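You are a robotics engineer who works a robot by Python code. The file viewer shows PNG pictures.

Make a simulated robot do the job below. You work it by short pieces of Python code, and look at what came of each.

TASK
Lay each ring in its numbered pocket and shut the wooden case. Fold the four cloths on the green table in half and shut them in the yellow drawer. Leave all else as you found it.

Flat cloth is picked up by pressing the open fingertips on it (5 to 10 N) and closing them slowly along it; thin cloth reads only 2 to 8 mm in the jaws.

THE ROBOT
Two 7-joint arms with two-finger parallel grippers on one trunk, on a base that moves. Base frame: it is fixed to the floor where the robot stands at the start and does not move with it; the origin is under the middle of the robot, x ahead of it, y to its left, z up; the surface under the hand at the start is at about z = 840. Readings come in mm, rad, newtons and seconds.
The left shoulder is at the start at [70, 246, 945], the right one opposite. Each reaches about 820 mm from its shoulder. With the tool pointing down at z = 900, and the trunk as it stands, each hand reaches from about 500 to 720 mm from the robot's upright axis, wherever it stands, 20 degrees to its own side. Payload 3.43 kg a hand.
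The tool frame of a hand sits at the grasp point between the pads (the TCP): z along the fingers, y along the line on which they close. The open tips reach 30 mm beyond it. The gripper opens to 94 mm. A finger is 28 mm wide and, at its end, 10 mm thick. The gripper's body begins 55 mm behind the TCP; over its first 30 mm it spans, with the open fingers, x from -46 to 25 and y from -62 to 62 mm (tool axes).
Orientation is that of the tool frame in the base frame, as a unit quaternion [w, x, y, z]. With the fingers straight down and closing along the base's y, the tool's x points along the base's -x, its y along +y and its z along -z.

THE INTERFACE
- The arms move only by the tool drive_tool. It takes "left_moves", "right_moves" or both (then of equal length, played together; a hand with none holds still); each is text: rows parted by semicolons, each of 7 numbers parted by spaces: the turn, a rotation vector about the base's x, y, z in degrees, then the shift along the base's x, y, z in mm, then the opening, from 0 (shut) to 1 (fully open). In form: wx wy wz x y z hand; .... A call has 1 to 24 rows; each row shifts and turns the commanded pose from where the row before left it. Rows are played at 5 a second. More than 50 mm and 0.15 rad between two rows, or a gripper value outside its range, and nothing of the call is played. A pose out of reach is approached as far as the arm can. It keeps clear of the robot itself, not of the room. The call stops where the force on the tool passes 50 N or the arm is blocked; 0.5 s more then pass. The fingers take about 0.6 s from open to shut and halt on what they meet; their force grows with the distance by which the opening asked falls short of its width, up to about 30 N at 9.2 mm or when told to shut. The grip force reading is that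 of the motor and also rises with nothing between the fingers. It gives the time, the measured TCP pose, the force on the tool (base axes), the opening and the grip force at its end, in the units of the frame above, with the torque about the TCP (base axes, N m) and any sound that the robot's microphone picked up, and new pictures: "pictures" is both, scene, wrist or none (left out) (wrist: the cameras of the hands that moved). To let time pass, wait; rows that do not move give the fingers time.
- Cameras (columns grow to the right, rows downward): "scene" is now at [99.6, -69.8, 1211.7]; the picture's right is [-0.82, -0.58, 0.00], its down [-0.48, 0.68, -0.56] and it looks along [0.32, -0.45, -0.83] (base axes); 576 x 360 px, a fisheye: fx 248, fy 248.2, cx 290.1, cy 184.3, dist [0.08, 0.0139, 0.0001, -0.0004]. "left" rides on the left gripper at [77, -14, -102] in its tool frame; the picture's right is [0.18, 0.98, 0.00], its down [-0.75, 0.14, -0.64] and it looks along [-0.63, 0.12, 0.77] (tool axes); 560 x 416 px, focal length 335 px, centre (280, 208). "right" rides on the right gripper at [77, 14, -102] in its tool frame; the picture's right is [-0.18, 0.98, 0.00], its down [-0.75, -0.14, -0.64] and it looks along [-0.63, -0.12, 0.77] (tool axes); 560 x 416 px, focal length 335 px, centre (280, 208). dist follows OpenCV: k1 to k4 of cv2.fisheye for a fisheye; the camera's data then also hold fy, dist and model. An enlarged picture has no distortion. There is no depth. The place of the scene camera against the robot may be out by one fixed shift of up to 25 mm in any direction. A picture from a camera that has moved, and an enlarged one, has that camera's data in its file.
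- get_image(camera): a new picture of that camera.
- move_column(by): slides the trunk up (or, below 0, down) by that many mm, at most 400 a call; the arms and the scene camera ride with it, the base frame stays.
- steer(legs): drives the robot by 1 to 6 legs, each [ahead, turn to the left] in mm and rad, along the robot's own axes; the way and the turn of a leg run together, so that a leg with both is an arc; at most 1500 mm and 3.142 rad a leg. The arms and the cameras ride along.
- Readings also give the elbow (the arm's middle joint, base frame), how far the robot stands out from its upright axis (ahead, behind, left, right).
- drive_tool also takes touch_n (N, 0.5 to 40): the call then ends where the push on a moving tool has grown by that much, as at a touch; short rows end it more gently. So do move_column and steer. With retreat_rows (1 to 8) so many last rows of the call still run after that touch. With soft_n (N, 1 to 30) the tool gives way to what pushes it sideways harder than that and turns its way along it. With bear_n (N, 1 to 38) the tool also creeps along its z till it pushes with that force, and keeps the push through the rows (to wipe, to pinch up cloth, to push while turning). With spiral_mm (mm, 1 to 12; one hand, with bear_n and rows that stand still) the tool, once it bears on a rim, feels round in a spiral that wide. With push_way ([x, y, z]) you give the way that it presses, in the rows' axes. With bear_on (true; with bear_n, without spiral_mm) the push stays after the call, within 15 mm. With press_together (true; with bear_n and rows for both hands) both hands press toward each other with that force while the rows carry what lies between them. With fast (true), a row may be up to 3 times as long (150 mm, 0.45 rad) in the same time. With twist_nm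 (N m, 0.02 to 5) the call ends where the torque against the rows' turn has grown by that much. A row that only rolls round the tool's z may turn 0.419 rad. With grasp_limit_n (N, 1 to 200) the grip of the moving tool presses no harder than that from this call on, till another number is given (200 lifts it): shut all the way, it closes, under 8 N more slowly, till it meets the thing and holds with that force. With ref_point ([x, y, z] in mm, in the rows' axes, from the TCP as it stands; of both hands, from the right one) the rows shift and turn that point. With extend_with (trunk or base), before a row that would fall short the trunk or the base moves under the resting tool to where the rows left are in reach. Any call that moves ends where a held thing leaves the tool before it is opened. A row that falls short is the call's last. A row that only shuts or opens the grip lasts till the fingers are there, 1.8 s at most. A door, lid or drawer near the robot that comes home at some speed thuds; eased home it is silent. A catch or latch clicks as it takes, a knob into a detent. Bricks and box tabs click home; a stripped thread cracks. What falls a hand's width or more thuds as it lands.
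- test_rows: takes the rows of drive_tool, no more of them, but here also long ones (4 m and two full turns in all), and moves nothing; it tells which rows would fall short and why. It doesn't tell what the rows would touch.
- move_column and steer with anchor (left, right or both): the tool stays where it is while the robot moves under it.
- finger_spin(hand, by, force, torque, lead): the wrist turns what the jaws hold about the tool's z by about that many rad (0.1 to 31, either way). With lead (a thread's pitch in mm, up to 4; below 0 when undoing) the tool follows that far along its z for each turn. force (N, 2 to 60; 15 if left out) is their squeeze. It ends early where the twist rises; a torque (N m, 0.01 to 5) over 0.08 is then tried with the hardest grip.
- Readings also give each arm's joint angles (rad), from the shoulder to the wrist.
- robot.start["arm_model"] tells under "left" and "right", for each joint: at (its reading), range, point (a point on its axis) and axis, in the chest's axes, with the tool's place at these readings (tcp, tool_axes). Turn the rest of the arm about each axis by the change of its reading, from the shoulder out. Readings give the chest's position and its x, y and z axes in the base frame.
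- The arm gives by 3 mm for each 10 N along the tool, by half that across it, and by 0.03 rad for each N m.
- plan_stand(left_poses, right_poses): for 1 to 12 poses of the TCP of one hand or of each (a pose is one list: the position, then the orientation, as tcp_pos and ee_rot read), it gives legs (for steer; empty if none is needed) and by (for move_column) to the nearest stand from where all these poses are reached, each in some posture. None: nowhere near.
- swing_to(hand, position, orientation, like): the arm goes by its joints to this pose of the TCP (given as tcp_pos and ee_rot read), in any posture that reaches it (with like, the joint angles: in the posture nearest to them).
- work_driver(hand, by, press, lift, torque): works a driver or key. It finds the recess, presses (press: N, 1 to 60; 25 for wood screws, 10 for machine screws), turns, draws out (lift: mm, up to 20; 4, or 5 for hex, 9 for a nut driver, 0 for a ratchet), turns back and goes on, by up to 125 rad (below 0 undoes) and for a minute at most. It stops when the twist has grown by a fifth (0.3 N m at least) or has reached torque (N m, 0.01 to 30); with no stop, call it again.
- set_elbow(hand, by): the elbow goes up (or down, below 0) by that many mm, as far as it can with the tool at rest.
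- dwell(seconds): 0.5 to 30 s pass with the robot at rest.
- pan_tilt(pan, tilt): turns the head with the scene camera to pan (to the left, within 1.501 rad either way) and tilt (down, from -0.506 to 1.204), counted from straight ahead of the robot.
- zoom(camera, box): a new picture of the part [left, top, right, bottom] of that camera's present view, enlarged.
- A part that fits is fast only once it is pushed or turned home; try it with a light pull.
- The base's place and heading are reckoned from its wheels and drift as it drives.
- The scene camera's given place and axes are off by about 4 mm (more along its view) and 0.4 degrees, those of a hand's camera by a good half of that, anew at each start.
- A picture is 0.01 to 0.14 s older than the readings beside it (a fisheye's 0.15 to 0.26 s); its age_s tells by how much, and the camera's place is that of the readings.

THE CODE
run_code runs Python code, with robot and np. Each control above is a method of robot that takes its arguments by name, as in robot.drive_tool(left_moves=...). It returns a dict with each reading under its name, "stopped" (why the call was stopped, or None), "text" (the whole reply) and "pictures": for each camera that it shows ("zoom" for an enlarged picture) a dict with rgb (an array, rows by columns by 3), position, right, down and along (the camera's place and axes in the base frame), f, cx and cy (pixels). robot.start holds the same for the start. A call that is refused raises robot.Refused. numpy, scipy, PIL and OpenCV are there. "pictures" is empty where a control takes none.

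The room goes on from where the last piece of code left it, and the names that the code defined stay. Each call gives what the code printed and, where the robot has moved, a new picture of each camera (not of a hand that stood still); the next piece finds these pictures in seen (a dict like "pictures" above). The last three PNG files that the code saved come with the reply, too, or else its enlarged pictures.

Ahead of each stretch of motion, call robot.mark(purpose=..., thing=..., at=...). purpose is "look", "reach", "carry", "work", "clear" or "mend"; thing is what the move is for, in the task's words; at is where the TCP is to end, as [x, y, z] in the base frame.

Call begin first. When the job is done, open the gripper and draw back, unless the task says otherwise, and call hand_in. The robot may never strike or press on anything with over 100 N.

Request:
begin()

```text
The code runs in /workdir/runs/start0.
time: 0.0
left_tcp_pos: [417.2, -76.6, 915.1]
left_ee_rot: [0.0, 0.0, 1.0, 0.0]
left_wrist_force: [-0.2, -0.3, 0.2]
left_ft_torque: [0.02, 0.0, -0.02]
left_grip_width: 94.0
left_grasp_force: 0.1
left_joint angles: [2.173, 0.089, 1.391, 1.489, 1.597, 1.84, -2.393]
left_elbow: [311.2, 244.0, 1103.3]
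right_tcp_pos: [304.8, -384.0, 886.0]
right_ee_rot: [0.0, -0.001, 1.0, 0.0]
right_wrist_force: [-0.3, -1.3, 0.7]
right_ft_torque: [0.0, 0.0, -0.02]
right_grip_width: 93.9
right_grasp_force: 0.0
right_joint angles: [1.726, 1.787, 1.902, 2.337, -0.25, -2.517, 1.602]
right_elbow: [33.7, -535.0, 948.0]
trunk travel left (down, up): [-525.0, 315.0]
robot x, y, heading: [1.7, 3.6, 0.001]
stands out: [477.0, 272.0, 311.0, 604.0]
chest position: [-0.6, -0.0, 944.6]
chest axes: [[1.0, 0.0, -0.0001], [0.0, 1.0, 0.0002], [0.0001, -0.0002, 1.0]]
head pan, tilt: [-0.953, 0.983]
at 0 s; pictures: scene, right, left
```

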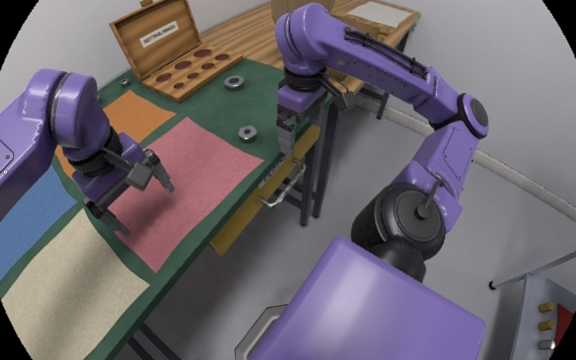

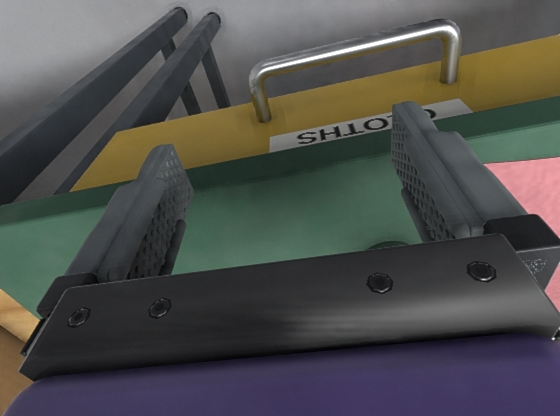

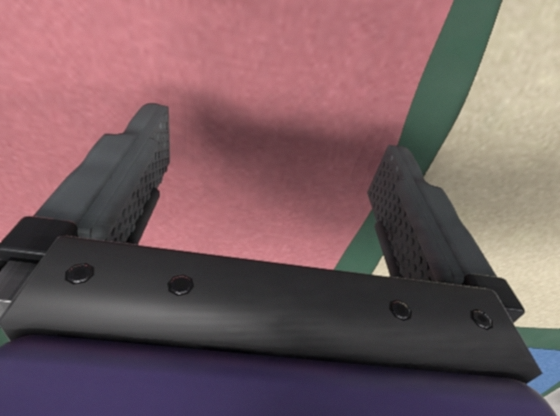

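```python
import json, cv2
from PIL import Image
print([m for m in dir(robot) if not m.startswith('_')])
for k,v in robot.start.items():
    if k not in('pictures','text'): print(k,v)
for k,v in robot.start['pictures'].items():
    print(k,{a:b for a,b in v.items() if a!='rgb'})
z=robot.zoom(camera='scene',box=[90,0,290,150])
print({a:b for a,b in z['pictures']['zoom'].items() if a!='rgb'})
Image.fromarray(z['pictures']['zoom']['rgb']).save('z1.png')
Image.fromarray(robot.start['pictures']['scene']['rgb']).resize((1440,900),Image.LANCZOS).save('s0.png')
```

```text
['Refused', 'start']
stopped None
time 0.0
left_tcp_pos [417.2, -76.6, 915.1]
left_ee_rot [0.0, 0.0, 1.0, 0.0]
left_wrist_force [-0.2, -0.3, 0.2]
left_ft_torque [0.02, 0.0, -0.02]
left_grip_width 94.0
left_grasp_force 0.1
left_joint angles [2.173, 0.089, 1.391, 1.489, 1.597, 1.84, -2.393]
left_elbow [311.2, 244.0, 1103.3]
right_tcp_pos [304.8, -384.0, 886.0]
right_ee_rot [0.0, -0.001, 1.0, 0.0]
right_wrist_force [-0.3, -1.3, 0.7]
right_ft_torque [0.0, 0.0, -0.02]
right_grip_width 93.9
right_grasp_force 0.0
right_joint angles [1.726, 1.787, 1.902, 2.337, -0.25, -2.517, 1.602]
right_elbow [33.7, -535.0, 948.0]
trunk travel left (down, up) [-525.0, 315.0]
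robot x, y, heading [1.7, 3.6, 0.001]
stands out [477.0, 272.0, 311.0, 604.0]
chest position [-0.6, -0.0, 944.6]
chest axes [[1.0, 0.0, -0.0001], [0.0, 1.0, 0.0002], [0.0001, -0.0002, 1.0]]
head pan, tilt [-0.953, 0.983]
arm_model {'left': {'at': [2.17311, 0.08919, 1.39068, 1.48894, 1.59767, 1.8387, -2.39354], 'range': [[-1.15192, 2.96706], [-0.40143, 2.56563], [-2.56563, 2.56563], [0.03491, 2.51327], [-2.86234, 2.86234], [-2.86234, 2.86234], [-3.00197, 3.00197]], 'point': [[69.9, 177.3, 0.0], [69.9, 246.5, 0.0], [141.2, 254.2, 49.0], [312.7, 243.2, 160.5], [362.2, 144.5, 171.9], [416.9, -76.0, 160.3], [416.9, -76.0, 105.3]], 'axis': [[0.0, -1.0, 0.0002], [-0.5666, 0.0002, 0.824], [-0.8207, -0.0892, -0.5643], [0.5443, 0.1783, -0.8198], [-0.2402, 0.9694, 0.0513], [0.5883, 0.6352, 0.5004], [-0.0005, 0.0002, 1.0]], 'slides': [False, False, False, False, False, False, False], 'tcp': [417.0, -76.0, -29.7], 'tool_axes': [[-1.0, -0.0007, -0.0005], [-0.0007, 1.0, -0.0002], [0.0005, -0.0002, -1.0]]}, 'right': {'at': [1.72631, 1.78704, 1.90223, 2.3363, -0.24888, -2.51659, 1.60151], 'range': [[-1.15192, 2.96706], [-0.40143, 2.56563], [-2.56563, 2.56563], [0.03491, 2.51327], [-2.86234, 2.86234], [-2.86234, 2.86234], [-3.00197, 3.00197]], 'point': [[69.9, -176.9, 0.1], [69.9, -246.1, 0.1], [51.5, -330.9, -2.7], [34.1, -534.9, 4.3], [129.5, -503.2, 51.5], [304.3, -382.5, 132.9], [304.3, -382.5, 77.9]], 'axis': [[0.0, -1.0, 0.0002], [0.155, -0.0002, -0.9879], [-0.2119, -0.9767, -0.033], [-0.4606, 0.07, 0.8849], [0.7684, 0.5306, 0.358], [0.8656, 0.0264, -0.5], [0.0002, -0.0003, -1.0]], 'slides': [False, False, False, False, False, False, False], 'tcp': [304.3, -382.6, -57.1], 'tool_axes': [[-1.0, 0.0001, -0.0002], [0.0001, 1.0, -0.0003], [0.0002, -0.0003, -1.0]]}}
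scene {'position': array([  99.6,  -69.8, 1211.7]), 'right': array([-0.8152, -0.5792,  0.    ]), 'down': array([-0.4818,  0.6781, -0.5551]), 'along': array([ 0.3215, -0.4525, -0.8318]), 'f': 248.0, 'cx': 290.1, 'cy': 184.3, 'fy': 248.2, 'dist': array([ 0.08  ,  0.0139,  0.0001, -0.0004]), 'model': 'fisheye', 'age_s': 0.186}
right {'position': array([ 227.4, -367.9,  989.9]), 'right': array([0.1845, 0.9828, 0.001 ]), 'down': array([ 0.7536, -0.1421,  0.6419]), 'along': array([ 0.631 , -0.1177, -0.7668]), 'f': 334.7, 'cx': 280.0, 'cy': 208.0, 'age_s': 0.047}
left {'position': array([ 340.5,  -91.1, 1016.1]), 'right': array([-0.1854,  0.9827, -0.0013]), 'down': array([0.7524, 0.1429, 0.6431]), 'along': array([ 0.6321,  0.1182, -0.7659]), 'f': 334.7, 'cx': 280.0, 'cy': 208.0, 'age_s': 0.045}
{'position': array([  99.6,  -69.8, 1211.7]), 'right': array([-0.8152, -0.5792,  0.    ]), 'down': array([-0.4818,  0.6781, -0.5551]), 'along': array([ 0.3215, -0.4525, -0.8318]), 'f': 500.2, 'cx': 576.1, 'cy': 587.7, 'age_s': 0.186}
at 0 s; pictures: z1.png, s0.png
```

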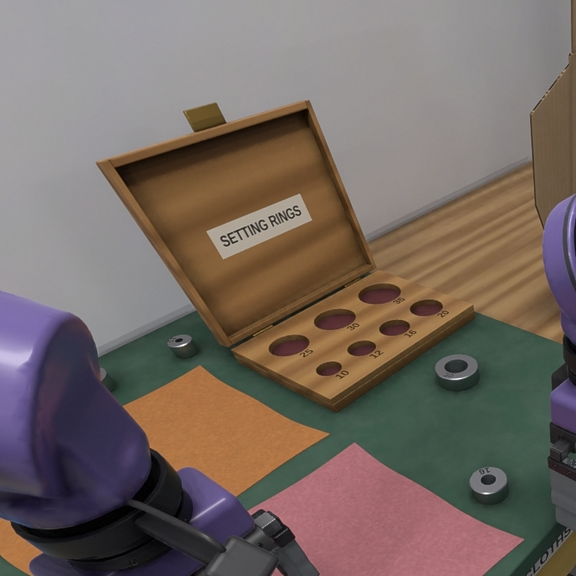

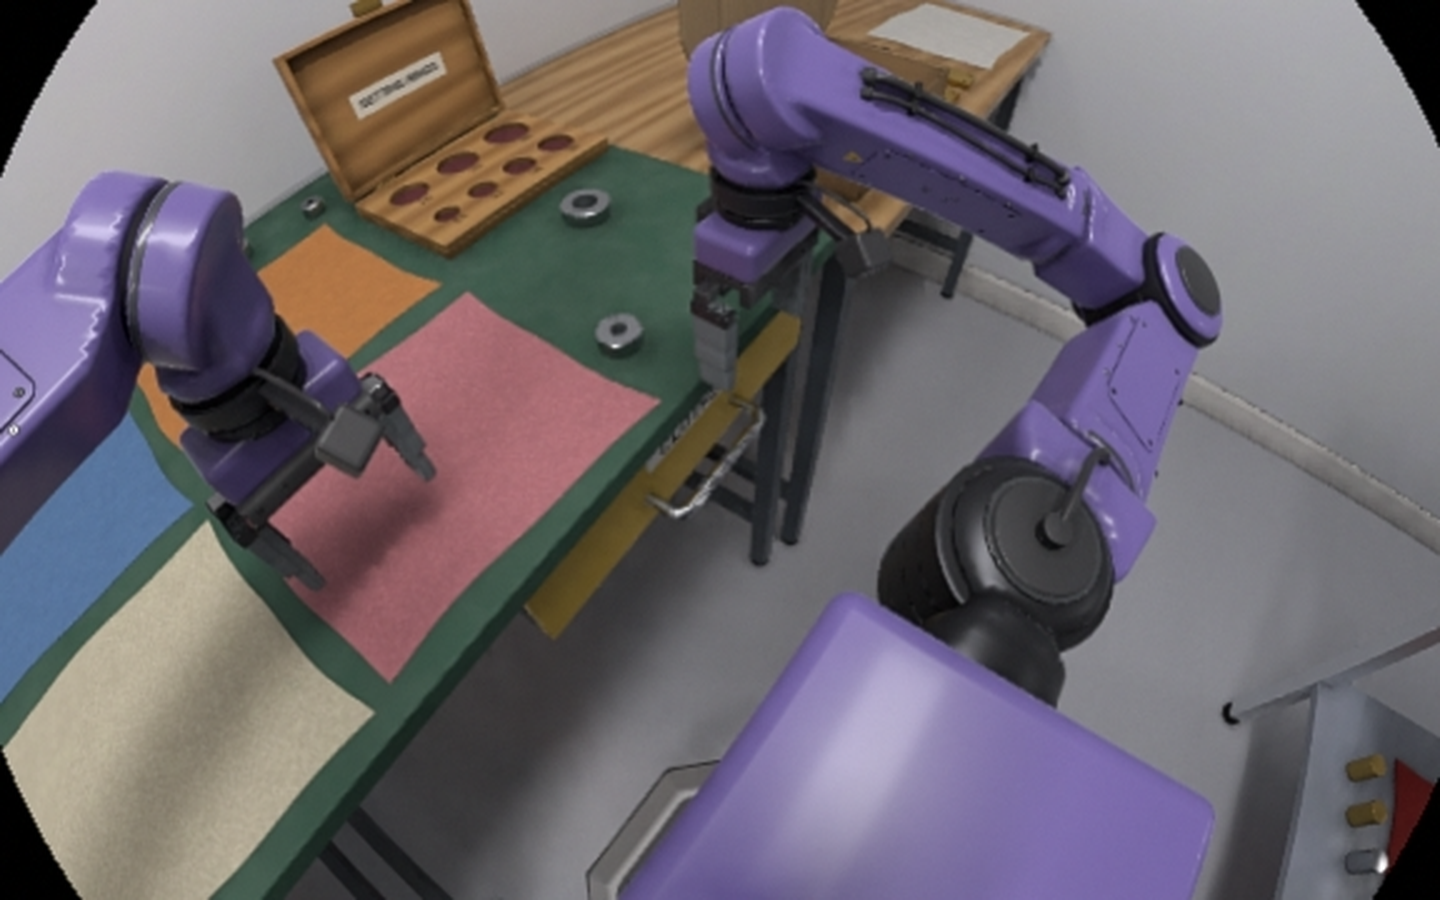

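```python
from scipy.spatial.transform import Rotation as Rot
P0=robot.start['pictures']
def ray(p,u,v):
    if p.get('model')=='fisheye':
        K=np.array([[p['f'],0,p['cx']],[0,p.get('fy',p['f']),p['cy']],[0,0,1.]])
        xd=(u-p['cx'])/p['f']; yd=(v-p['cy'])/p.get('fy',p['f'])
        td=np.hypot(xd,yd); k=p['dist']; t=td
        for _ in range(20):
            t=t-(t*(1+k[0]*t**2+k[1]*t**4+k[2]*t**6+k[3]*t**8)-td)/(1+3*k[0]*t**2+5*k[1]*t**4+7*k[2]*t**6+9*k[3]*t**8)
        s=np.sin(t)/max(td,1e-9)
        d=p['right']*xd*s+p['down']*yd*s+p['along']*np.cos(t)
    else:
        d=p['right']*(u-p['cx'])/p['f']+p['down']*(v-p['cy'])/p['f']+p['along']
    return d/np.linalg.norm(d)
def hit(p,u,v,z=840):
    d=ray(p,u,v); o=np.array(p['position'])
    return o+d*(z-o[2])/d[2]
def proj(p,X):
    X=np.asarray(X,float); d=X-p['position']
    x=d@p['right'];y=d@p['down'];z=d@p['along']
    if p.get('model')=='fisheye':
        r=np.hypot(x,y); t=np.arctan2(r,z);k=p['dist']
        td=t*(1+k[0]*t**2+k[1]*t**4+k[2]*t**6+k[3]*t**8)
        return np.stack([p['cx']+p['f']*td*x/np.maximum(r,1e-9),p['cy']+p['fy']*td*y/np.maximum(r,1e-9)],-1)
    return np.stack([p['cx']+p['f']*x/z,p['cy']+p['f']*y/z],-1)
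def tri(obs):
    A=np.zeros((3,3));b=np.zeros(3)
    for p,u,v in obs:
        d=ray(p,u,v);M=np.eye(3)-np.outer(d,d);A+=M;b+=M@p['position']
    X=np.linalg.solve(A,b)
    return X,[float(np.linalg.norm(np.cross(X-p['position'],ray(p,u,v)))) for p,u,v in obs]
def save(p,name,s=1):
    im=Image.fromarray(p['rgb'] if isinstance(p,dict) else p)
    if s!=1: im=im.resize((int(im.width*s),int(im.height*s)),Image.LANCZOS)
    im.save(name)
def zoom(cam,box,name=None,s=1):
    p=robot.zoom(camera=cam,box=[int(b) for b in box])['pictures']['zoom']
    if name: save(p,name,s)
    return p
def ortho(p,x0,x1,y0,y1,z=840,s=1.0,grid=50,name=None):
    # top view: up = +x, left = +y
    xs=np.arange(x1,x0,-1/s); ys=np.arange(y1,y0,-1/s)
    X=np.stack(np.broadcast_arrays(xs[:,None],ys[None,:],z),-1)
    uv=proj(p,X).astype(np.float32)
    im=cv2.remap(p['rgb'],uv[...,0],uv[...,1],cv2.INTER_CUBIC)
    im=np.ascontiguousarray(im)
    if grid:
        ov=im.copy()
        for x in range(int(np.ceil(x0/grid)*grid),int(x1)+1,grid):
            r=int(round((x1-x)*s)); cv2.line(ov,(0,r),(im.shape[1],r),(255,255,255),1)
        for y in range(int(np.ceil(y0/grid)*grid),int(y1)+1,grid):
            c=int(round((y1-y)*s)); cv2.line(ov,(c,0),(c,im.shape[0]),(255,255,255),1)
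        im=cv2.addWeighted(ov,0.25,im,0.75,0)
        for x in range(int(np.ceil(x0/grid)*grid),int(x1)+1,grid):
            r=int(round((x1-x)*s)); cv2.putText(im,str(x),(2,r-2),0,0.4,(255,255,0),1)
        for y in range(int(np.ceil(y0/grid)*grid),int(y1)+1,grid):
            c=int(round((y1-y)*s)); cv2.putText(im,str(y),(c+2,12),0,0.4,(255,255,0),1)
    if name: Image.fromarray(im).save(name)
    return im
Z0=z['pictures']['zoom']
Zs0=[zoom('scene',b) for b in ([140,30,250,140],[200,60,300,160],[200,120,330,260],[80,50,170,140])]
save(Zs0[0],'a.png',1.5);save(Zs0[1],'b.png',1.5)
robot.mark(purpose='look',thing='green table',at=[417,-77,915])
r=robot.pan_tilt(pan=0.1,tilt=0.8)
P1=r['pictures']['scene']
save(P1,'s1.png',2.5)
```

```text
at 2 s; pictures: scene, a.png, b.png, s1.png
```

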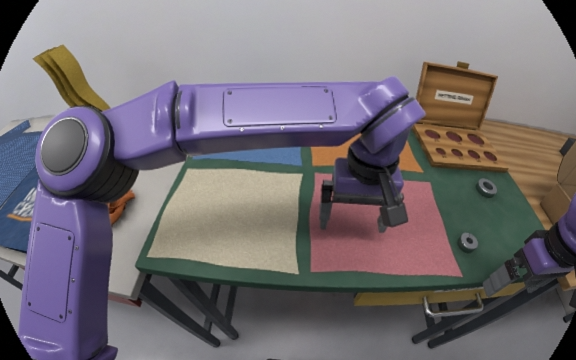

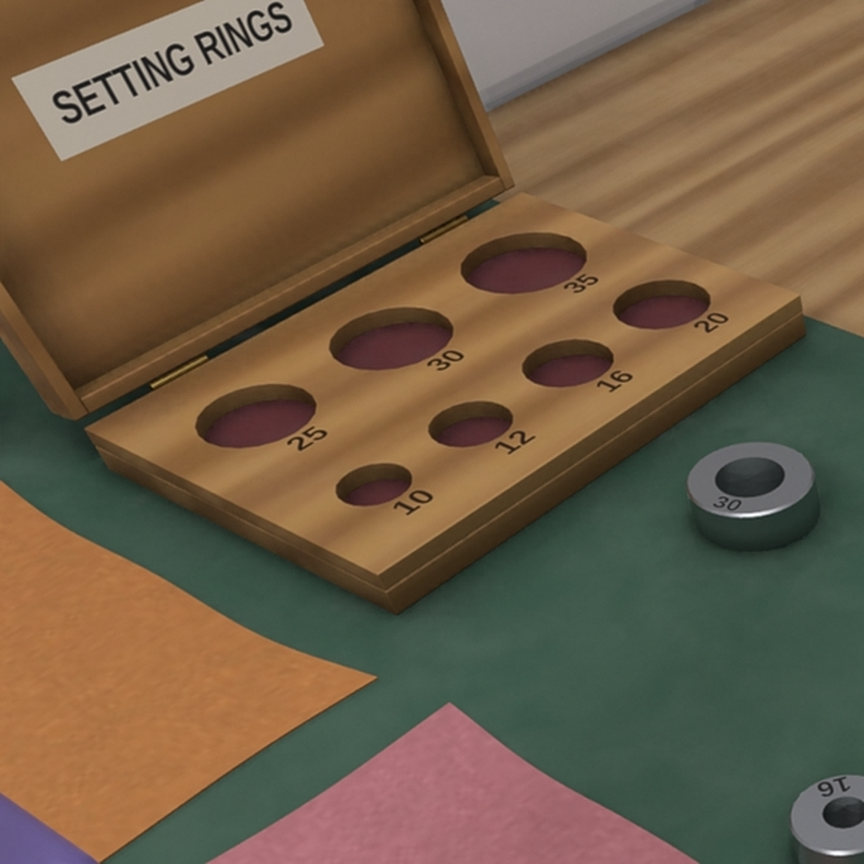

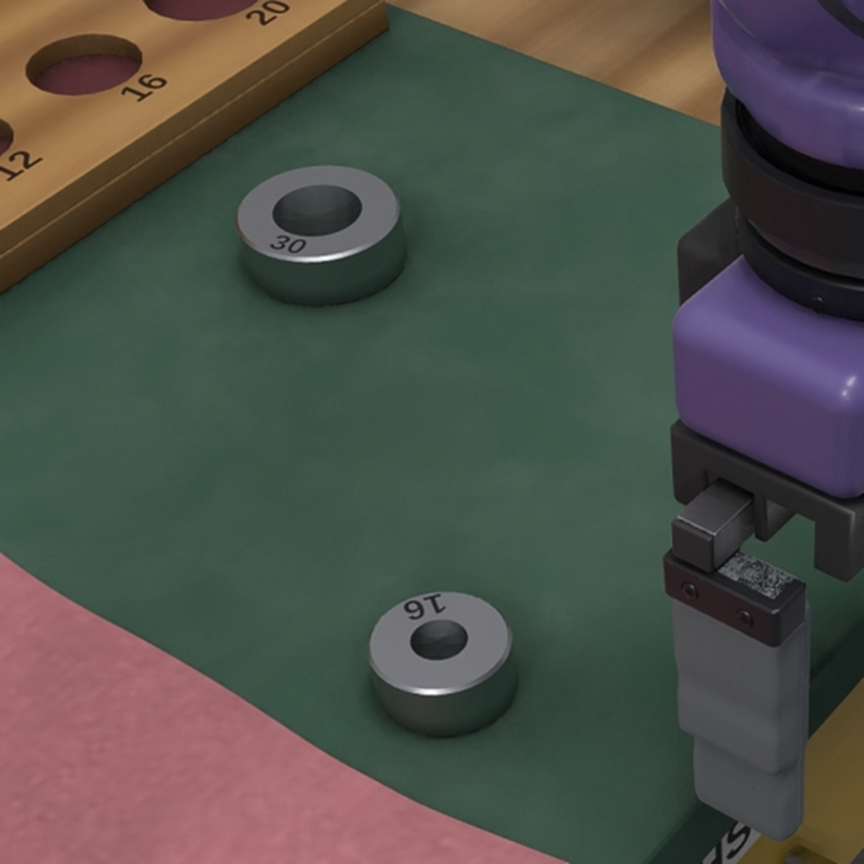

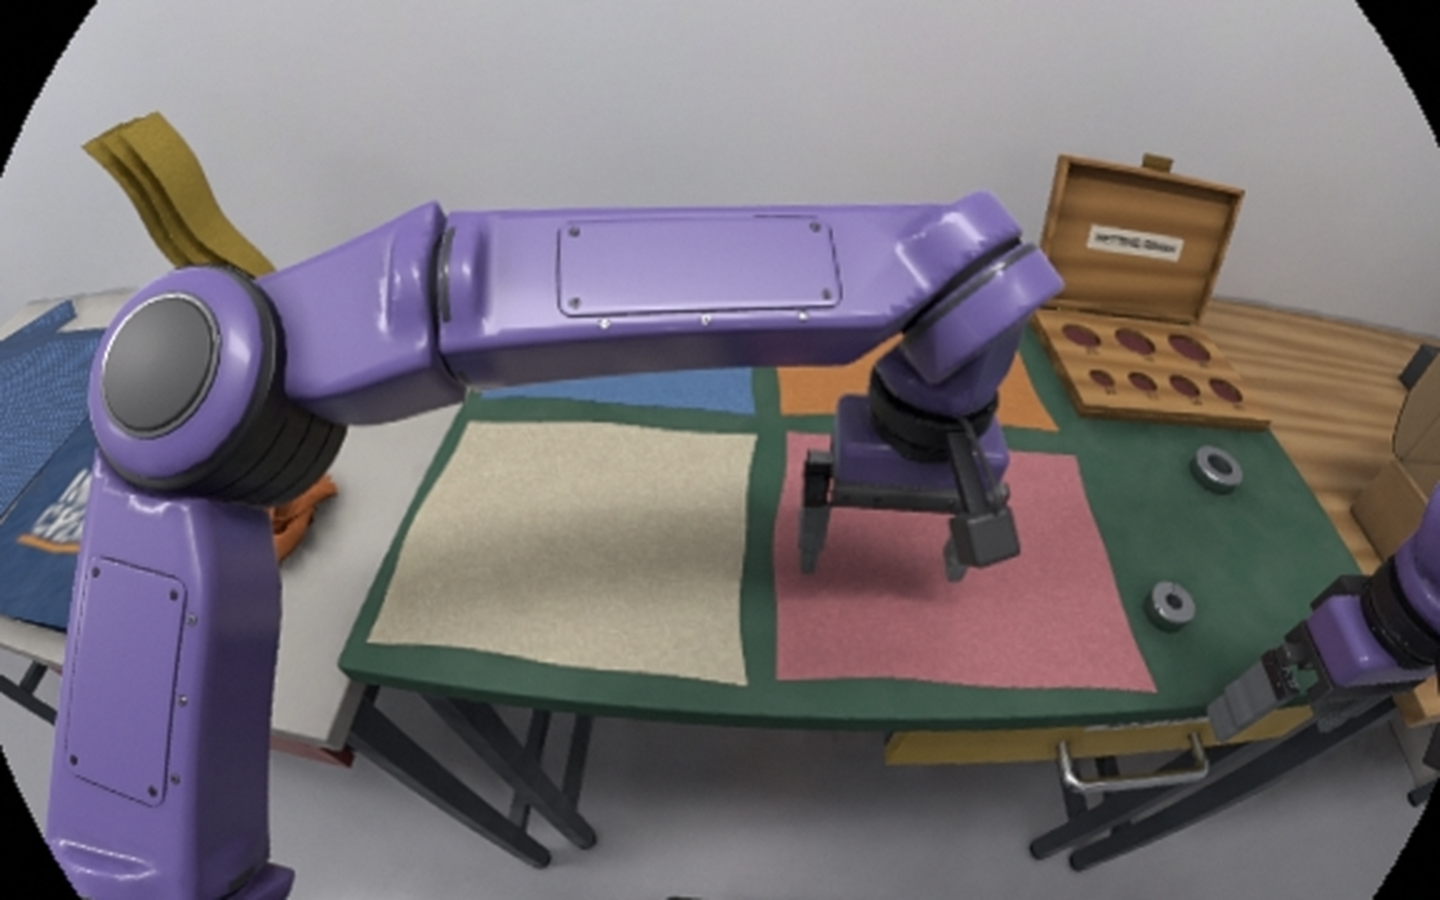

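```python
print({a:b for a,b in P1.items() if a!='rgb'})
ortho(P1,200,1000,-700,550,s=1.1,name='o1.png')
ortho(P0['scene'],200,1000,-700,550,s=1.1,name='o0.png')
Z1c=zoom('scene',[405,50,515,180],'c.png',1.5)
Z1d=zoom('scene',[440,160,530,260])
Z1e=zoom('scene',[340,260,530,350])
Z1f=zoom('scene',[120,140,320,300])
Z1g=zoom('scene',[290,130,490,300])
print(r['text'])
```

```text
{'position': array([ 148.6,    9.6, 1228.6]), 'right': array([ 9.94e-02, -9.95e-01, -2.00e-04]), 'down': array([-0.7139, -0.0712, -0.6967]), 'along': array([ 0.6932,  0.0694, -0.7174]), 'f': 248.0, 'cx': 290.1, 'cy': 184.3, 'fy': 248.2, 'dist': array([ 0.08  ,  0.0139,  0.0001, -0.0004]), 'model': 'fisheye', 'age_s': 0.192}
time: 1.7
left_tcp_pos: [417.2, -76.6, 915.1]
left_ee_rot: [0.0, 0.0, 1.0, 0.0]
left_wrist_force: [0.1, -0.2, -0.6]
left_ft_torque: [0.0, 0.01, 0.04]
left_grip_width: 94.0
left_grasp_force: 0.1
left_joint angles: [2.173, 0.089, 1.391, 1.489, 1.597, 1.84, -2.393]
left_elbow: [311.2, 244.0, 1103.3]
right_tcp_pos: [304.8, -384.0, 886.1]
right_ee_rot: [0.0, -0.001, 1.0, 0.0]
right_wrist_force: [0.9, 0.3, 0.5]
right_ft_torque: [-0.02, 0.01, -0.01]
right_grip_width: 93.9
right_grasp_force: 0.1
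right_joint angles: [1.726, 1.787, 1.902, 2.337, -0.25, -2.517, 1.602]
right_elbow: [33.7, -535.0, 948.0]
trunk travel left (down, up): [-525.0, 315.0]
robot x, y, heading: [1.7, 3.6, 0.001]
stands out: [477.0, 272.0, 311.0, 604.0]
chest position: [-0.6, -0.0, 944.6]
chest axes: [[1.0, 0.0, -0.0001], [0.0, 1.0, 0.0002], [0.0001, -0.0002, 1.0]]
head pan, tilt: [0.099, 0.799]
at 2 s; pictures: o1.png, o0.png, c.png
```

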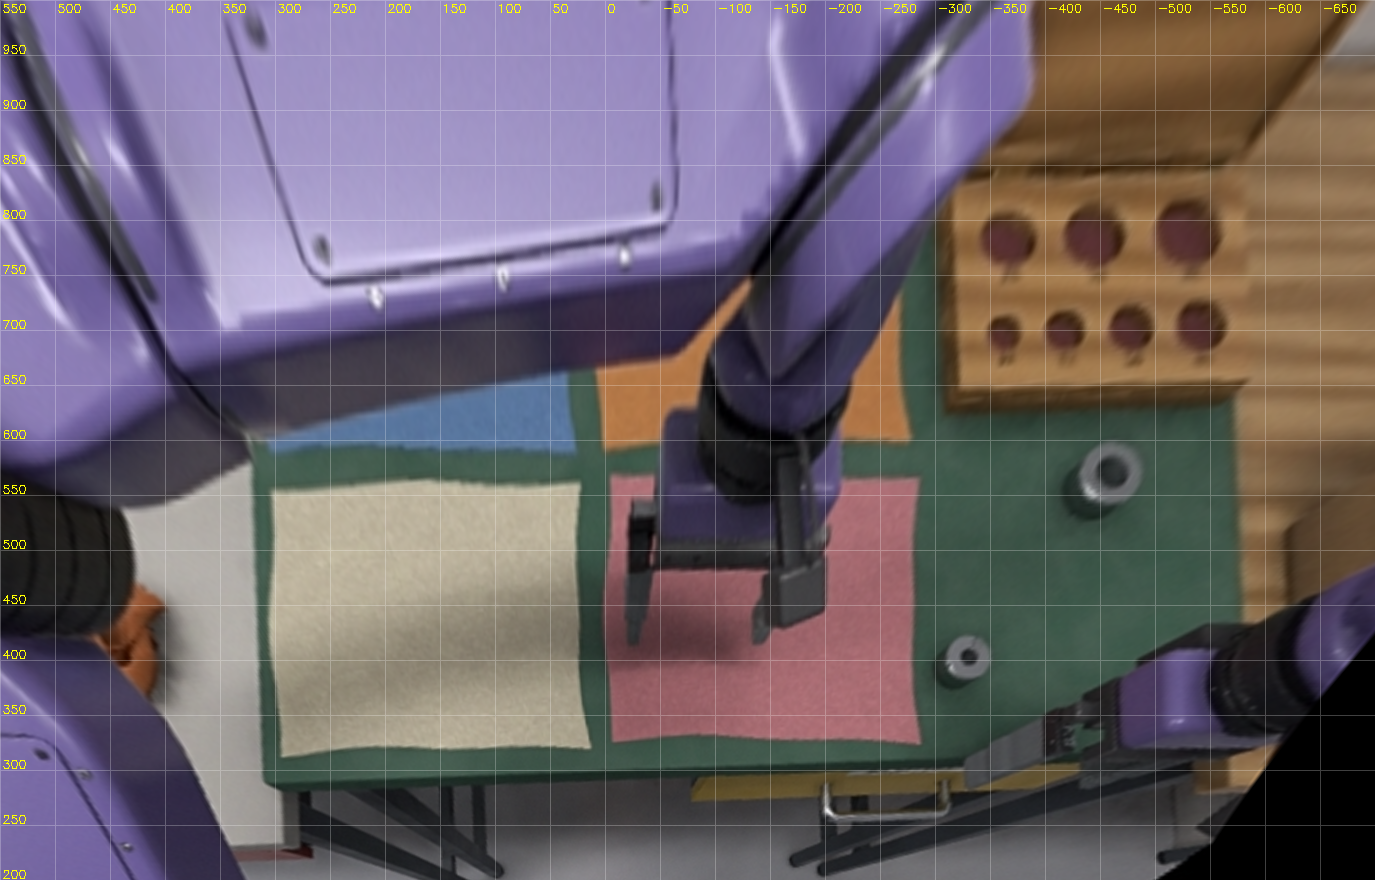

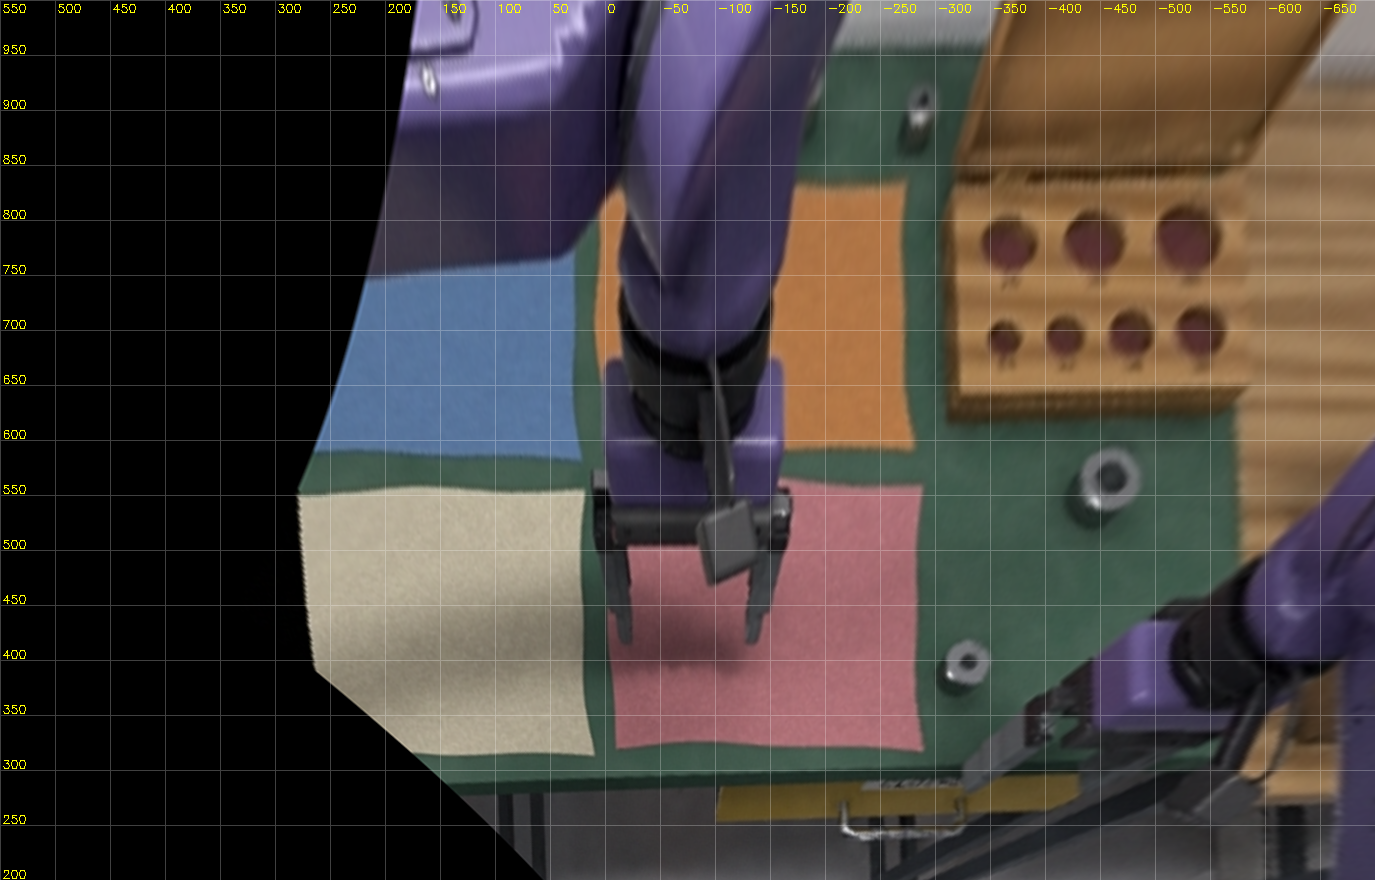

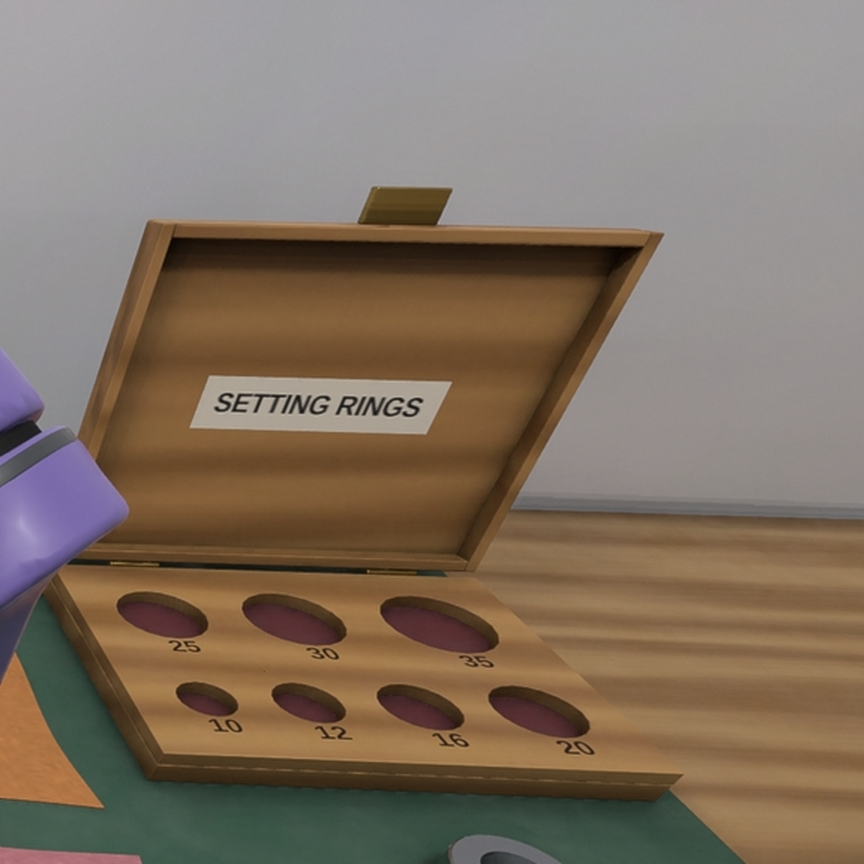

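```python
def q2R(q): return Rot.from_quat([q[1],q[2],q[3],q[0]]).as_matrix()
def R2q(R):
    q=Rot.from_matrix(R).as_quat(); return [q[3],q[0],q[1],q[2]]
def draw_pts(p,pts,col=(255,0,0),s=1,im=None,r=2):
    if im is None:
        im=np.array(Image.fromarray(p['rgb']).resize((int(p['rgb'].shape[1]*s),int(p['rgb'].shape[0]*s)),Image.LANCZOS))
    for X in pts:
        u,v=proj(p,X)
        if abs(u)<5000 and abs(v)<5000: cv2.circle(im,(int(round((u+0.5)*s-0.5)),int(round((v+0.5)*s-0.5))),r,col,-1)
    return im
def tips(rd,h):
    R=q2R(rd[h+'_ee_rot']);t=np.array(rd[h+'_tcp_pos']);w=rd[h+'_grip_width']/2
    return [t+R@np.array([x,sy*(w+dy),30]) for x in(-14,14) for sy in(-1,1) for dy in (0,10)]
ZfL=zoom('scene',[310,165,410,245]); ZfR=zoom('scene',[470,240,550,310])
Image.fromarray(draw_pts(ZfL,tips(r,'left'),s=2)).save('a.png')
Image.fromarray(draw_pts(ZfR,tips(r,'right'),s=2)).save('b.png')
Image.fromarray(draw_pts(P0['right'],tips(r,'right'),s=2)).save('c.png')
```

```text
at 2 s; pictures: a.png, b.png, c.png
```

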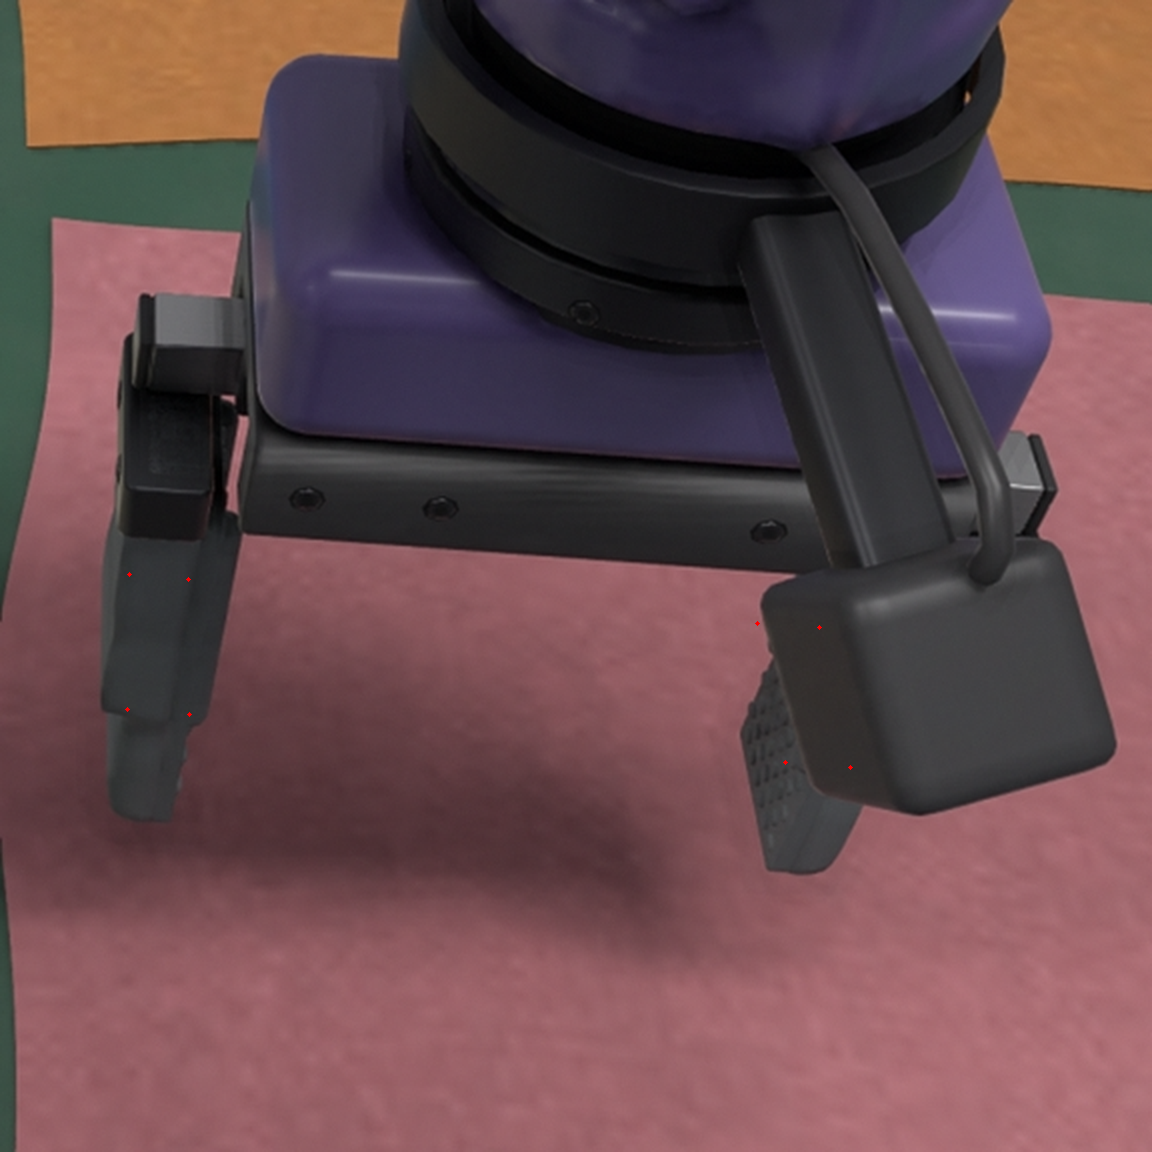

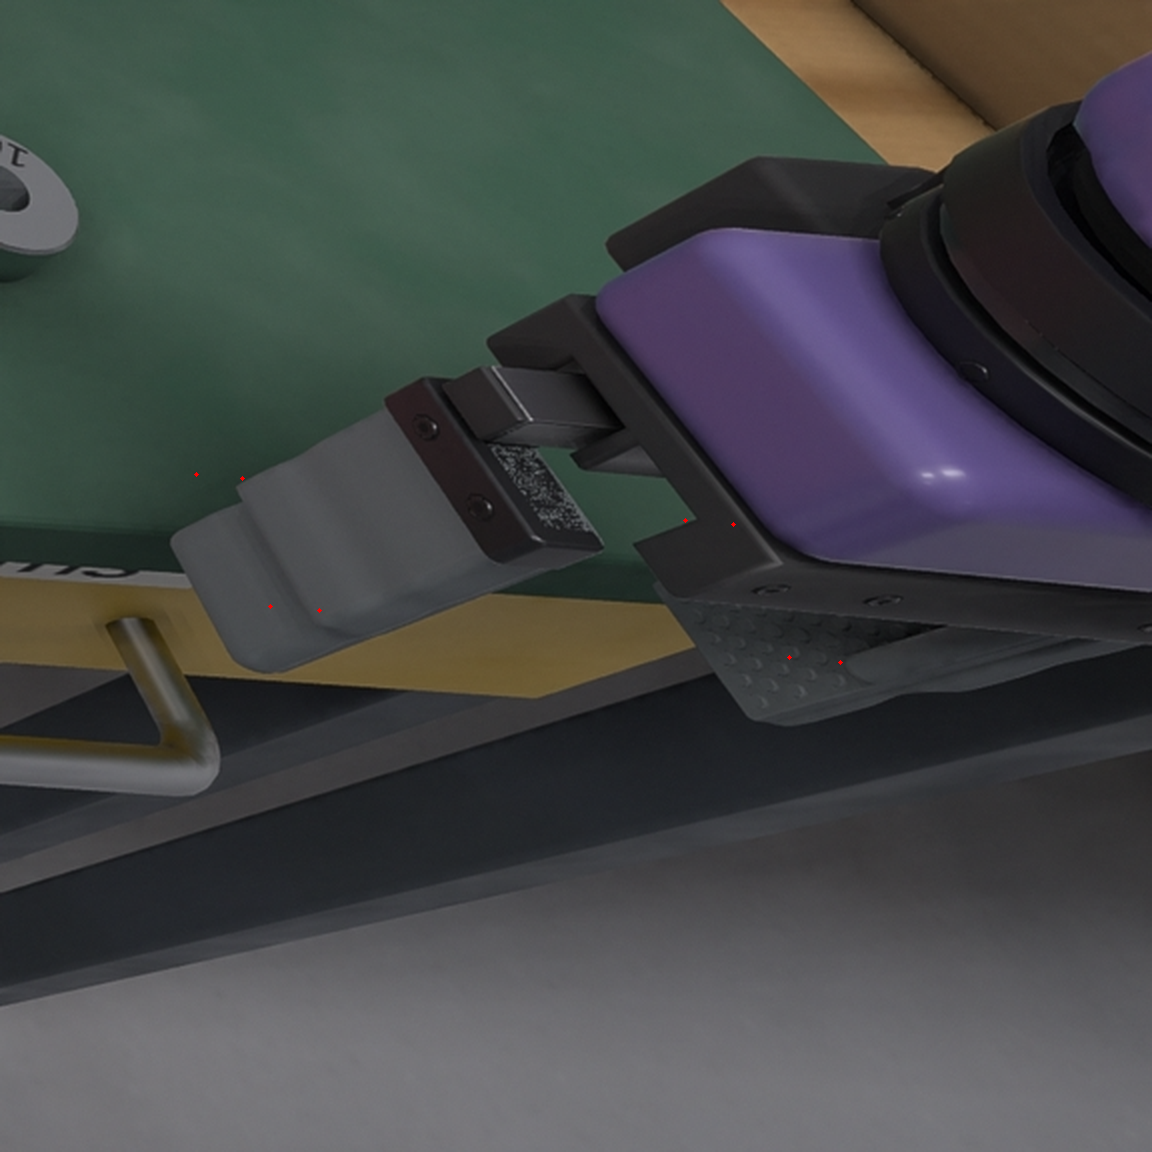

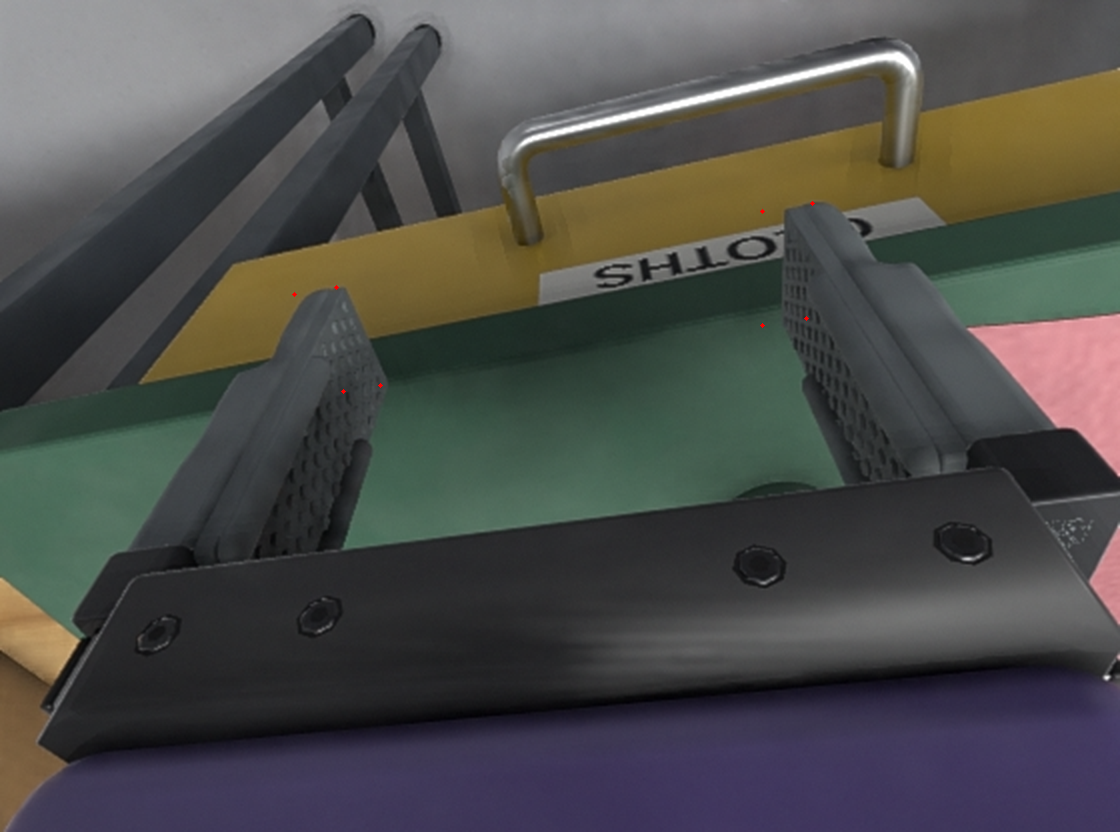

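```python
from scipy.optimize import least_squares
def tp(rd,h,v): return np.array(rd[h+'_tcp_pos'])+q2R(rd[h+'_ee_rot'])@np.array(v,float)
def shifted(p,s):
    q=dict(p); q['position']=np.array(p['position'])+s; return q
obs=[(ZfL,tp(r,'left',[13,48,30]),172/2,821/2),(ZfL,tp(r,'left',[13,-48,30]),768/2,868/2),(ZfL,tp(r,'left',[-13,-48,30]),741/2,735/2),
(ZfR,tp(r,'right',[-13,56,29]),170/2,540/2),(ZfR,tp(r,'right',[13,56,29]),252/2,673/2),(ZfR,tp(r,'right',[13,-48,30]),755/2,722/2),
(Zs0[1],tp(r,'right',[-13,56,29]),694/1.5,797/1.5),(Zs0[1],tp(r,'right',[13,56,29]),788/1.5,840/1.5)]
def res(s): return np.concatenate([(proj(shifted(p,s),X)-[u,v])*np.linalg.norm(X-p['position'])/p['f'] for p,X,u,v in obs])
sol=least_squares(res,[0,0,0]); print(sol.x,np.round(res(sol.x),1))
SH=sol.x
# table height by triangulating cloth corners between scene and wrist
print(hit(shifted(ZfL,SH),53/2,218/2),hit(shifted(ZfL,SH),27/2,147/2))
AM=robot.start['arm_model']
def fk(h,q,chest=None):
    m=AM[h];T=np.eye(4);pts=[]
    for i in range(7):
        a=np.array(m['axis'][i]);a=a/np.linalg.norm(a);p=np.array(m['point'][i])
        pts.append(T[:3,:3]@p+T[:3,3])
        R=Rot.from_rotvec(a*(q[i]-m['at'][i])).as_matrix()
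        Ti=np.eye(4);Ti[:3,:3]=R;Ti[:3,3]=p-R@p
        T=T@Ti
    tcp=T[:3,:3]@np.array(m['tcp'])+T[:3,3]; R=T[:3,:3]@np.array(m['tool_axes']).T
    pts=np.array(pts)
    if chest is not None:
        c,Rc=chest; tcp=Rc@tcp+c;R=Rc@R;pts=pts@Rc.T+c
    return tcp,R,pts
def chest_of(rd): return np.array(rd['chest position']),np.array(rd['chest axes']).T
print(fk('left',r['left_joint angles'],chest_of(r)))
t=robot.test_rows(left_moves='0 0 0 0 420 40 1')
print(t['text'])
```

```text
[10.20929586 -0.69479343 16.50515486] [-0.7 -0.4  0.   0.1  0.4  0.2  2.6  2.7 -2.4 -0.2 -1.2  1.5 -0.1 -3.1
 -3.1 -2.7]
[594.17050213  -7.61866729 840.        ] [617.78296242  -0.87841804 840.        ]
(array([416.23460577, -75.93865991, 914.85339694]), array([[-9.99999286e-01, -1.46996188e-03,  1.31732015e-04],
       [-1.46973561e-03,  9.99998882e-01,  8.03333874e-04],
       [-1.33052652e-04,  8.03489475e-04, -9.99999839e-01]]), array([[  69.3       ,  177.3       ,  944.62847   ],
       [  69.30000152,  246.5       ,  944.64231   ],
       [ 140.61149301,  254.17376202,  993.62970338],
       [ 312.12800712,  243.11092286, 1105.09808442],
       [ 361.59206312,  144.39091974, 1116.48091198],
       [ 416.20460001,  -76.12931202, 1104.85332999],
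       [ 416.18434275,  -76.074135  , 1049.85336002]]))
left hand would fall short: row 1 (row 1: joint 7 at its end (1 is at the shoulder); short by 85.0 mm and 0.017 rad; another posture of the arm reaches the last pose; with extend_with the robot looks for a place from which the rows are in reach)
at 2 s; pictures: scene
```

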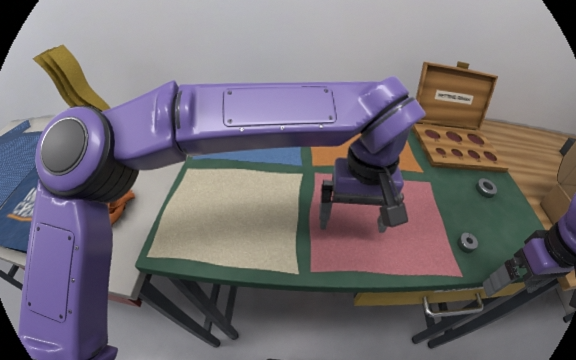

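```python
def _prep(h):
    m=AM[h];A=np.array(m['axis']);A/=np.linalg.norm(A,axis=1)[:,None]
    return A,np.array(m['point']),np.array(m['at']),np.array(m['tcp']),np.array(m['tool_axes']).T,np.array(m['range'])
KM={h:_prep(h) for h in('left','right')}
def rod(a,t):
    K=np.array([[0,-a[2],a[1]],[a[2],0,-a[0]],[-a[1],a[0],0]]);return np.eye(3)+np.sin(t)*K+(1-np.cos(t))*K@K
def fkj(h,q):
    A,Pp,at,tcp,Rt,rg=KM[h];R=np.eye(3);t=np.zeros(3);pts=np.zeros((7,3));ax=np.zeros((7,3))
    for i in range(7):
        pts[i]=R@Pp[i]+t;ax[i]=R@A[i]
        Ri=rod(A[i],q[i]-at[i]);t=t+R@(Pp[i]-Ri@Pp[i]);R=R@Ri
    p=R@tcp+t
    J=np.vstack([np.cross(ax,p-pts).T/300,ax.T])
    return p,R@Rt,pts,J
def ik(h,p,R,q0,it=80,w=0.02,qref=None):
    rg=KM[h][5];q=np.array(q0,float);mid=rg.mean(1);half=(rg[:,1]-rg[:,0])/2
    for k in range(it):
        pc,Rc,pts,J=fkj(h,q)
        e=np.r_[(p-pc)/300,Rot.from_matrix(R@Rc.T).as_rotvec()]
        Ji=J.T@np.linalg.inv(J@J.T+1e-4*np.eye(6))
        g=-((q-mid)/half)**5/half*10*w if qref is None else (np.array(qref)-q)*0.3
        dq=Ji@e+((np.eye(7)-Ji@J)@g if k<it-8 else 0)
        n=np.abs(dq).max()
        if n>0.3: dq*=0.3/n
        q=np.clip(q+dq,rg[:,0]+0.02,rg[:,1]-0.02)
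    pc,Rc,pts,J=fkj(h,q)
    return q,np.linalg.norm(p-pc)+300*np.linalg.norm(Rot.from_matrix(R@Rc.T).as_rotvec()),pts
RD=q2R([0,0,1,0])
def Rz(d): return Rot.from_euler('z',d,degrees=True).as_matrix()
def Ry(d): return Rot.from_euler('y',d,degrees=True).as_matrix()
def Rx(d): return Rot.from_euler('x',d,degrees=True).as_matrix()
def ori(yaw=0,pitch=0,roll=0): # pitch>0: the fingers lean ahead
    return Rz(yaw)@Ry(-pitch)@Rx(roll)@RD
np.set_printoptions(precision=2,suppress=True,linewidth=160)
qL=np.array(r['left_joint angles']);qR=np.array(r['right_joint angles'])
for name,h,q0 in(('R cur','right',qR),('L cur','left',qL),('L mirror of R','left',qR),('R mirror of L','right',qL)):
    print(name,fkj(h,q0)[0],fkj(h,q0)[1].round(2).tolist())
import time
t0=time.time()
for h,q0,sg in(('left',qL,1),('left',qR,1),('right',qR,-1),('right',qL,-1)):
    print(h,q0)
    for p in ([420,50,-180],[400,250,-180],[400,450,-180],[650,250,-180],[600,0,-180]):
        q,e,pts=ik(h,np.array([p[0],p[1]*sg,p[2]]),RD,q0)
        print('  ',p,q,round(e,1),pts[3])
print(time.time()-t0)
```

```text
R cur [ 304.29 -382.67  -57.29] [[-1.0, 0.0, 0.0], [0.0, 1.0, -0.0], [-0.0, -0.0, -1.0]]
L cur [416.84 -75.94 -29.69] [[-1.0, -0.0, 0.0], [-0.0, 1.0, 0.0], [-0.0, 0.0, -1.0]]
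L mirror of R [304.31 382.93 -57.45] [[-1.0, -0.0, 0.0], [-0.0, 1.0, 0.0], [-0.0, 0.0, -1.0]]
R mirror of L [416.76  76.26 -29.68] [[-1.0, 0.0, 0.0], [0.0, 1.0, -0.0], [-0.0, -0.0, -1.0]]
left [ 2.17  0.09  1.39  1.49  1.6   1.84 -2.39]
   [420, 50, -180] [ 1.99  0.49  1.18  1.95  1.42  1.52 -2.24] 0.0 [319.96 357.91  98.9 ]
   [400, 250, -180] [ 2.19  1.18  0.94  2.23  1.21  1.68 -2.68] 0.0 [188.05 504.96  62.97]
   [400, 450, -180] [ 1.51  1.65  1.66  2.    0.95  1.94 -2.98] 131.6 [ 75.91 537.5    2.23]
   [650, 250, -180] [ 1.87  0.45  0.99  0.97  1.56  1.64 -2.98] 78.7 [334.17 350.87  63.22]
   [600, 0, -180] [ 1.79  0.03  1.19  0.93  1.45  1.7  -2.83] 0.0 [355.76 226.7   51.14]
left [ 1.73  1.79  1.9   2.34 -0.25 -2.52  1.6 ]
   [420, 50, -180] [ 1.85  0.53  1.32  1.95 -0.88 -1.66  1.87] 0.0 [326.17 367.38  66.63]
   [400, 250, -180] [ 1.84  1.24  1.32  2.23 -0.92 -1.84  1.56] 0.0 [189.1  510.87  24.93]
   [400, 450, -180] [ 1.79  1.65  1.39  2.   -0.92 -1.97  1.  ] 0.0 [ 76.09 537.48  -4.23]
   [650, 250, -180] [ 1.7   0.52  1.34  0.97 -0.81 -1.81  1.  ] 0.0 [334.68 364.01  28.46]
   [600, 0, -180] [ 1.69  0.05  1.38  0.93 -0.8  -1.81  1.42] 0.0 [359.22 233.28  29.08]
right [ 1.73  1.79  1.9   2.34 -0.25 -2.52  1.6 ]
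   [420, 50, -180] [ 1.85  0.53  1.32  1.95 -0.88 -1.66  1.87] 0.0 [ 325.98 -367.31   66.69]
   [400, 250, -180] [ 1.84  1.24  1.32  2.23 -0.92 -1.84  1.56] 0.0 [ 188.79 -510.57   25.07]
   [400, 450, -180] [ 1.79  1.65  1.39  2.   -0.92 -1.97  1.  ] 0.0 [  76.   -537.04   -4.03]
   [650, 250, -180] [ 1.7   0.52  1.34  0.97 -0.81 -1.81  1.  ] 0.0 [ 334.6  -363.69   28.53]
   [600, 0, -180] [ 1.69  0.06  1.38  0.93 -0.8  -1.81  1.42] 0.0 [ 359.19 -233.2    29.17]
right [ 2.17  0.09  1.39  1.49  1.6   1.84 -2.39]
   [420, 50, -180] [ 1.99  0.49  1.18  1.95  1.42  1.52 -2.24] 0.0 [ 319.79 -357.82   98.99]
   [400, 250, -180] [ 2.19  1.18  0.94  2.23  1.21  1.68 -2.68] 0.0 [ 187.75 -504.66   63.04]
   [400, 450, -180] [ 1.51  1.65  1.66  2.    0.96  1.94 -2.98] 131.9 [  75.83 -537.07    2.44]
   [650, 250, -180] [ 1.87  0.45  0.99  0.97  1.56  1.64 -2.98] 79.0 [ 334.1  -350.58   63.2 ]
   [600, 0, -180] [ 1.79  0.03  1.19  0.93  1.45  1.69 -2.83] 0.0 [ 355.74 -226.62   51.25]
1.8969409465789795
at 2 s; pictures: none, as the robot has not moved
```

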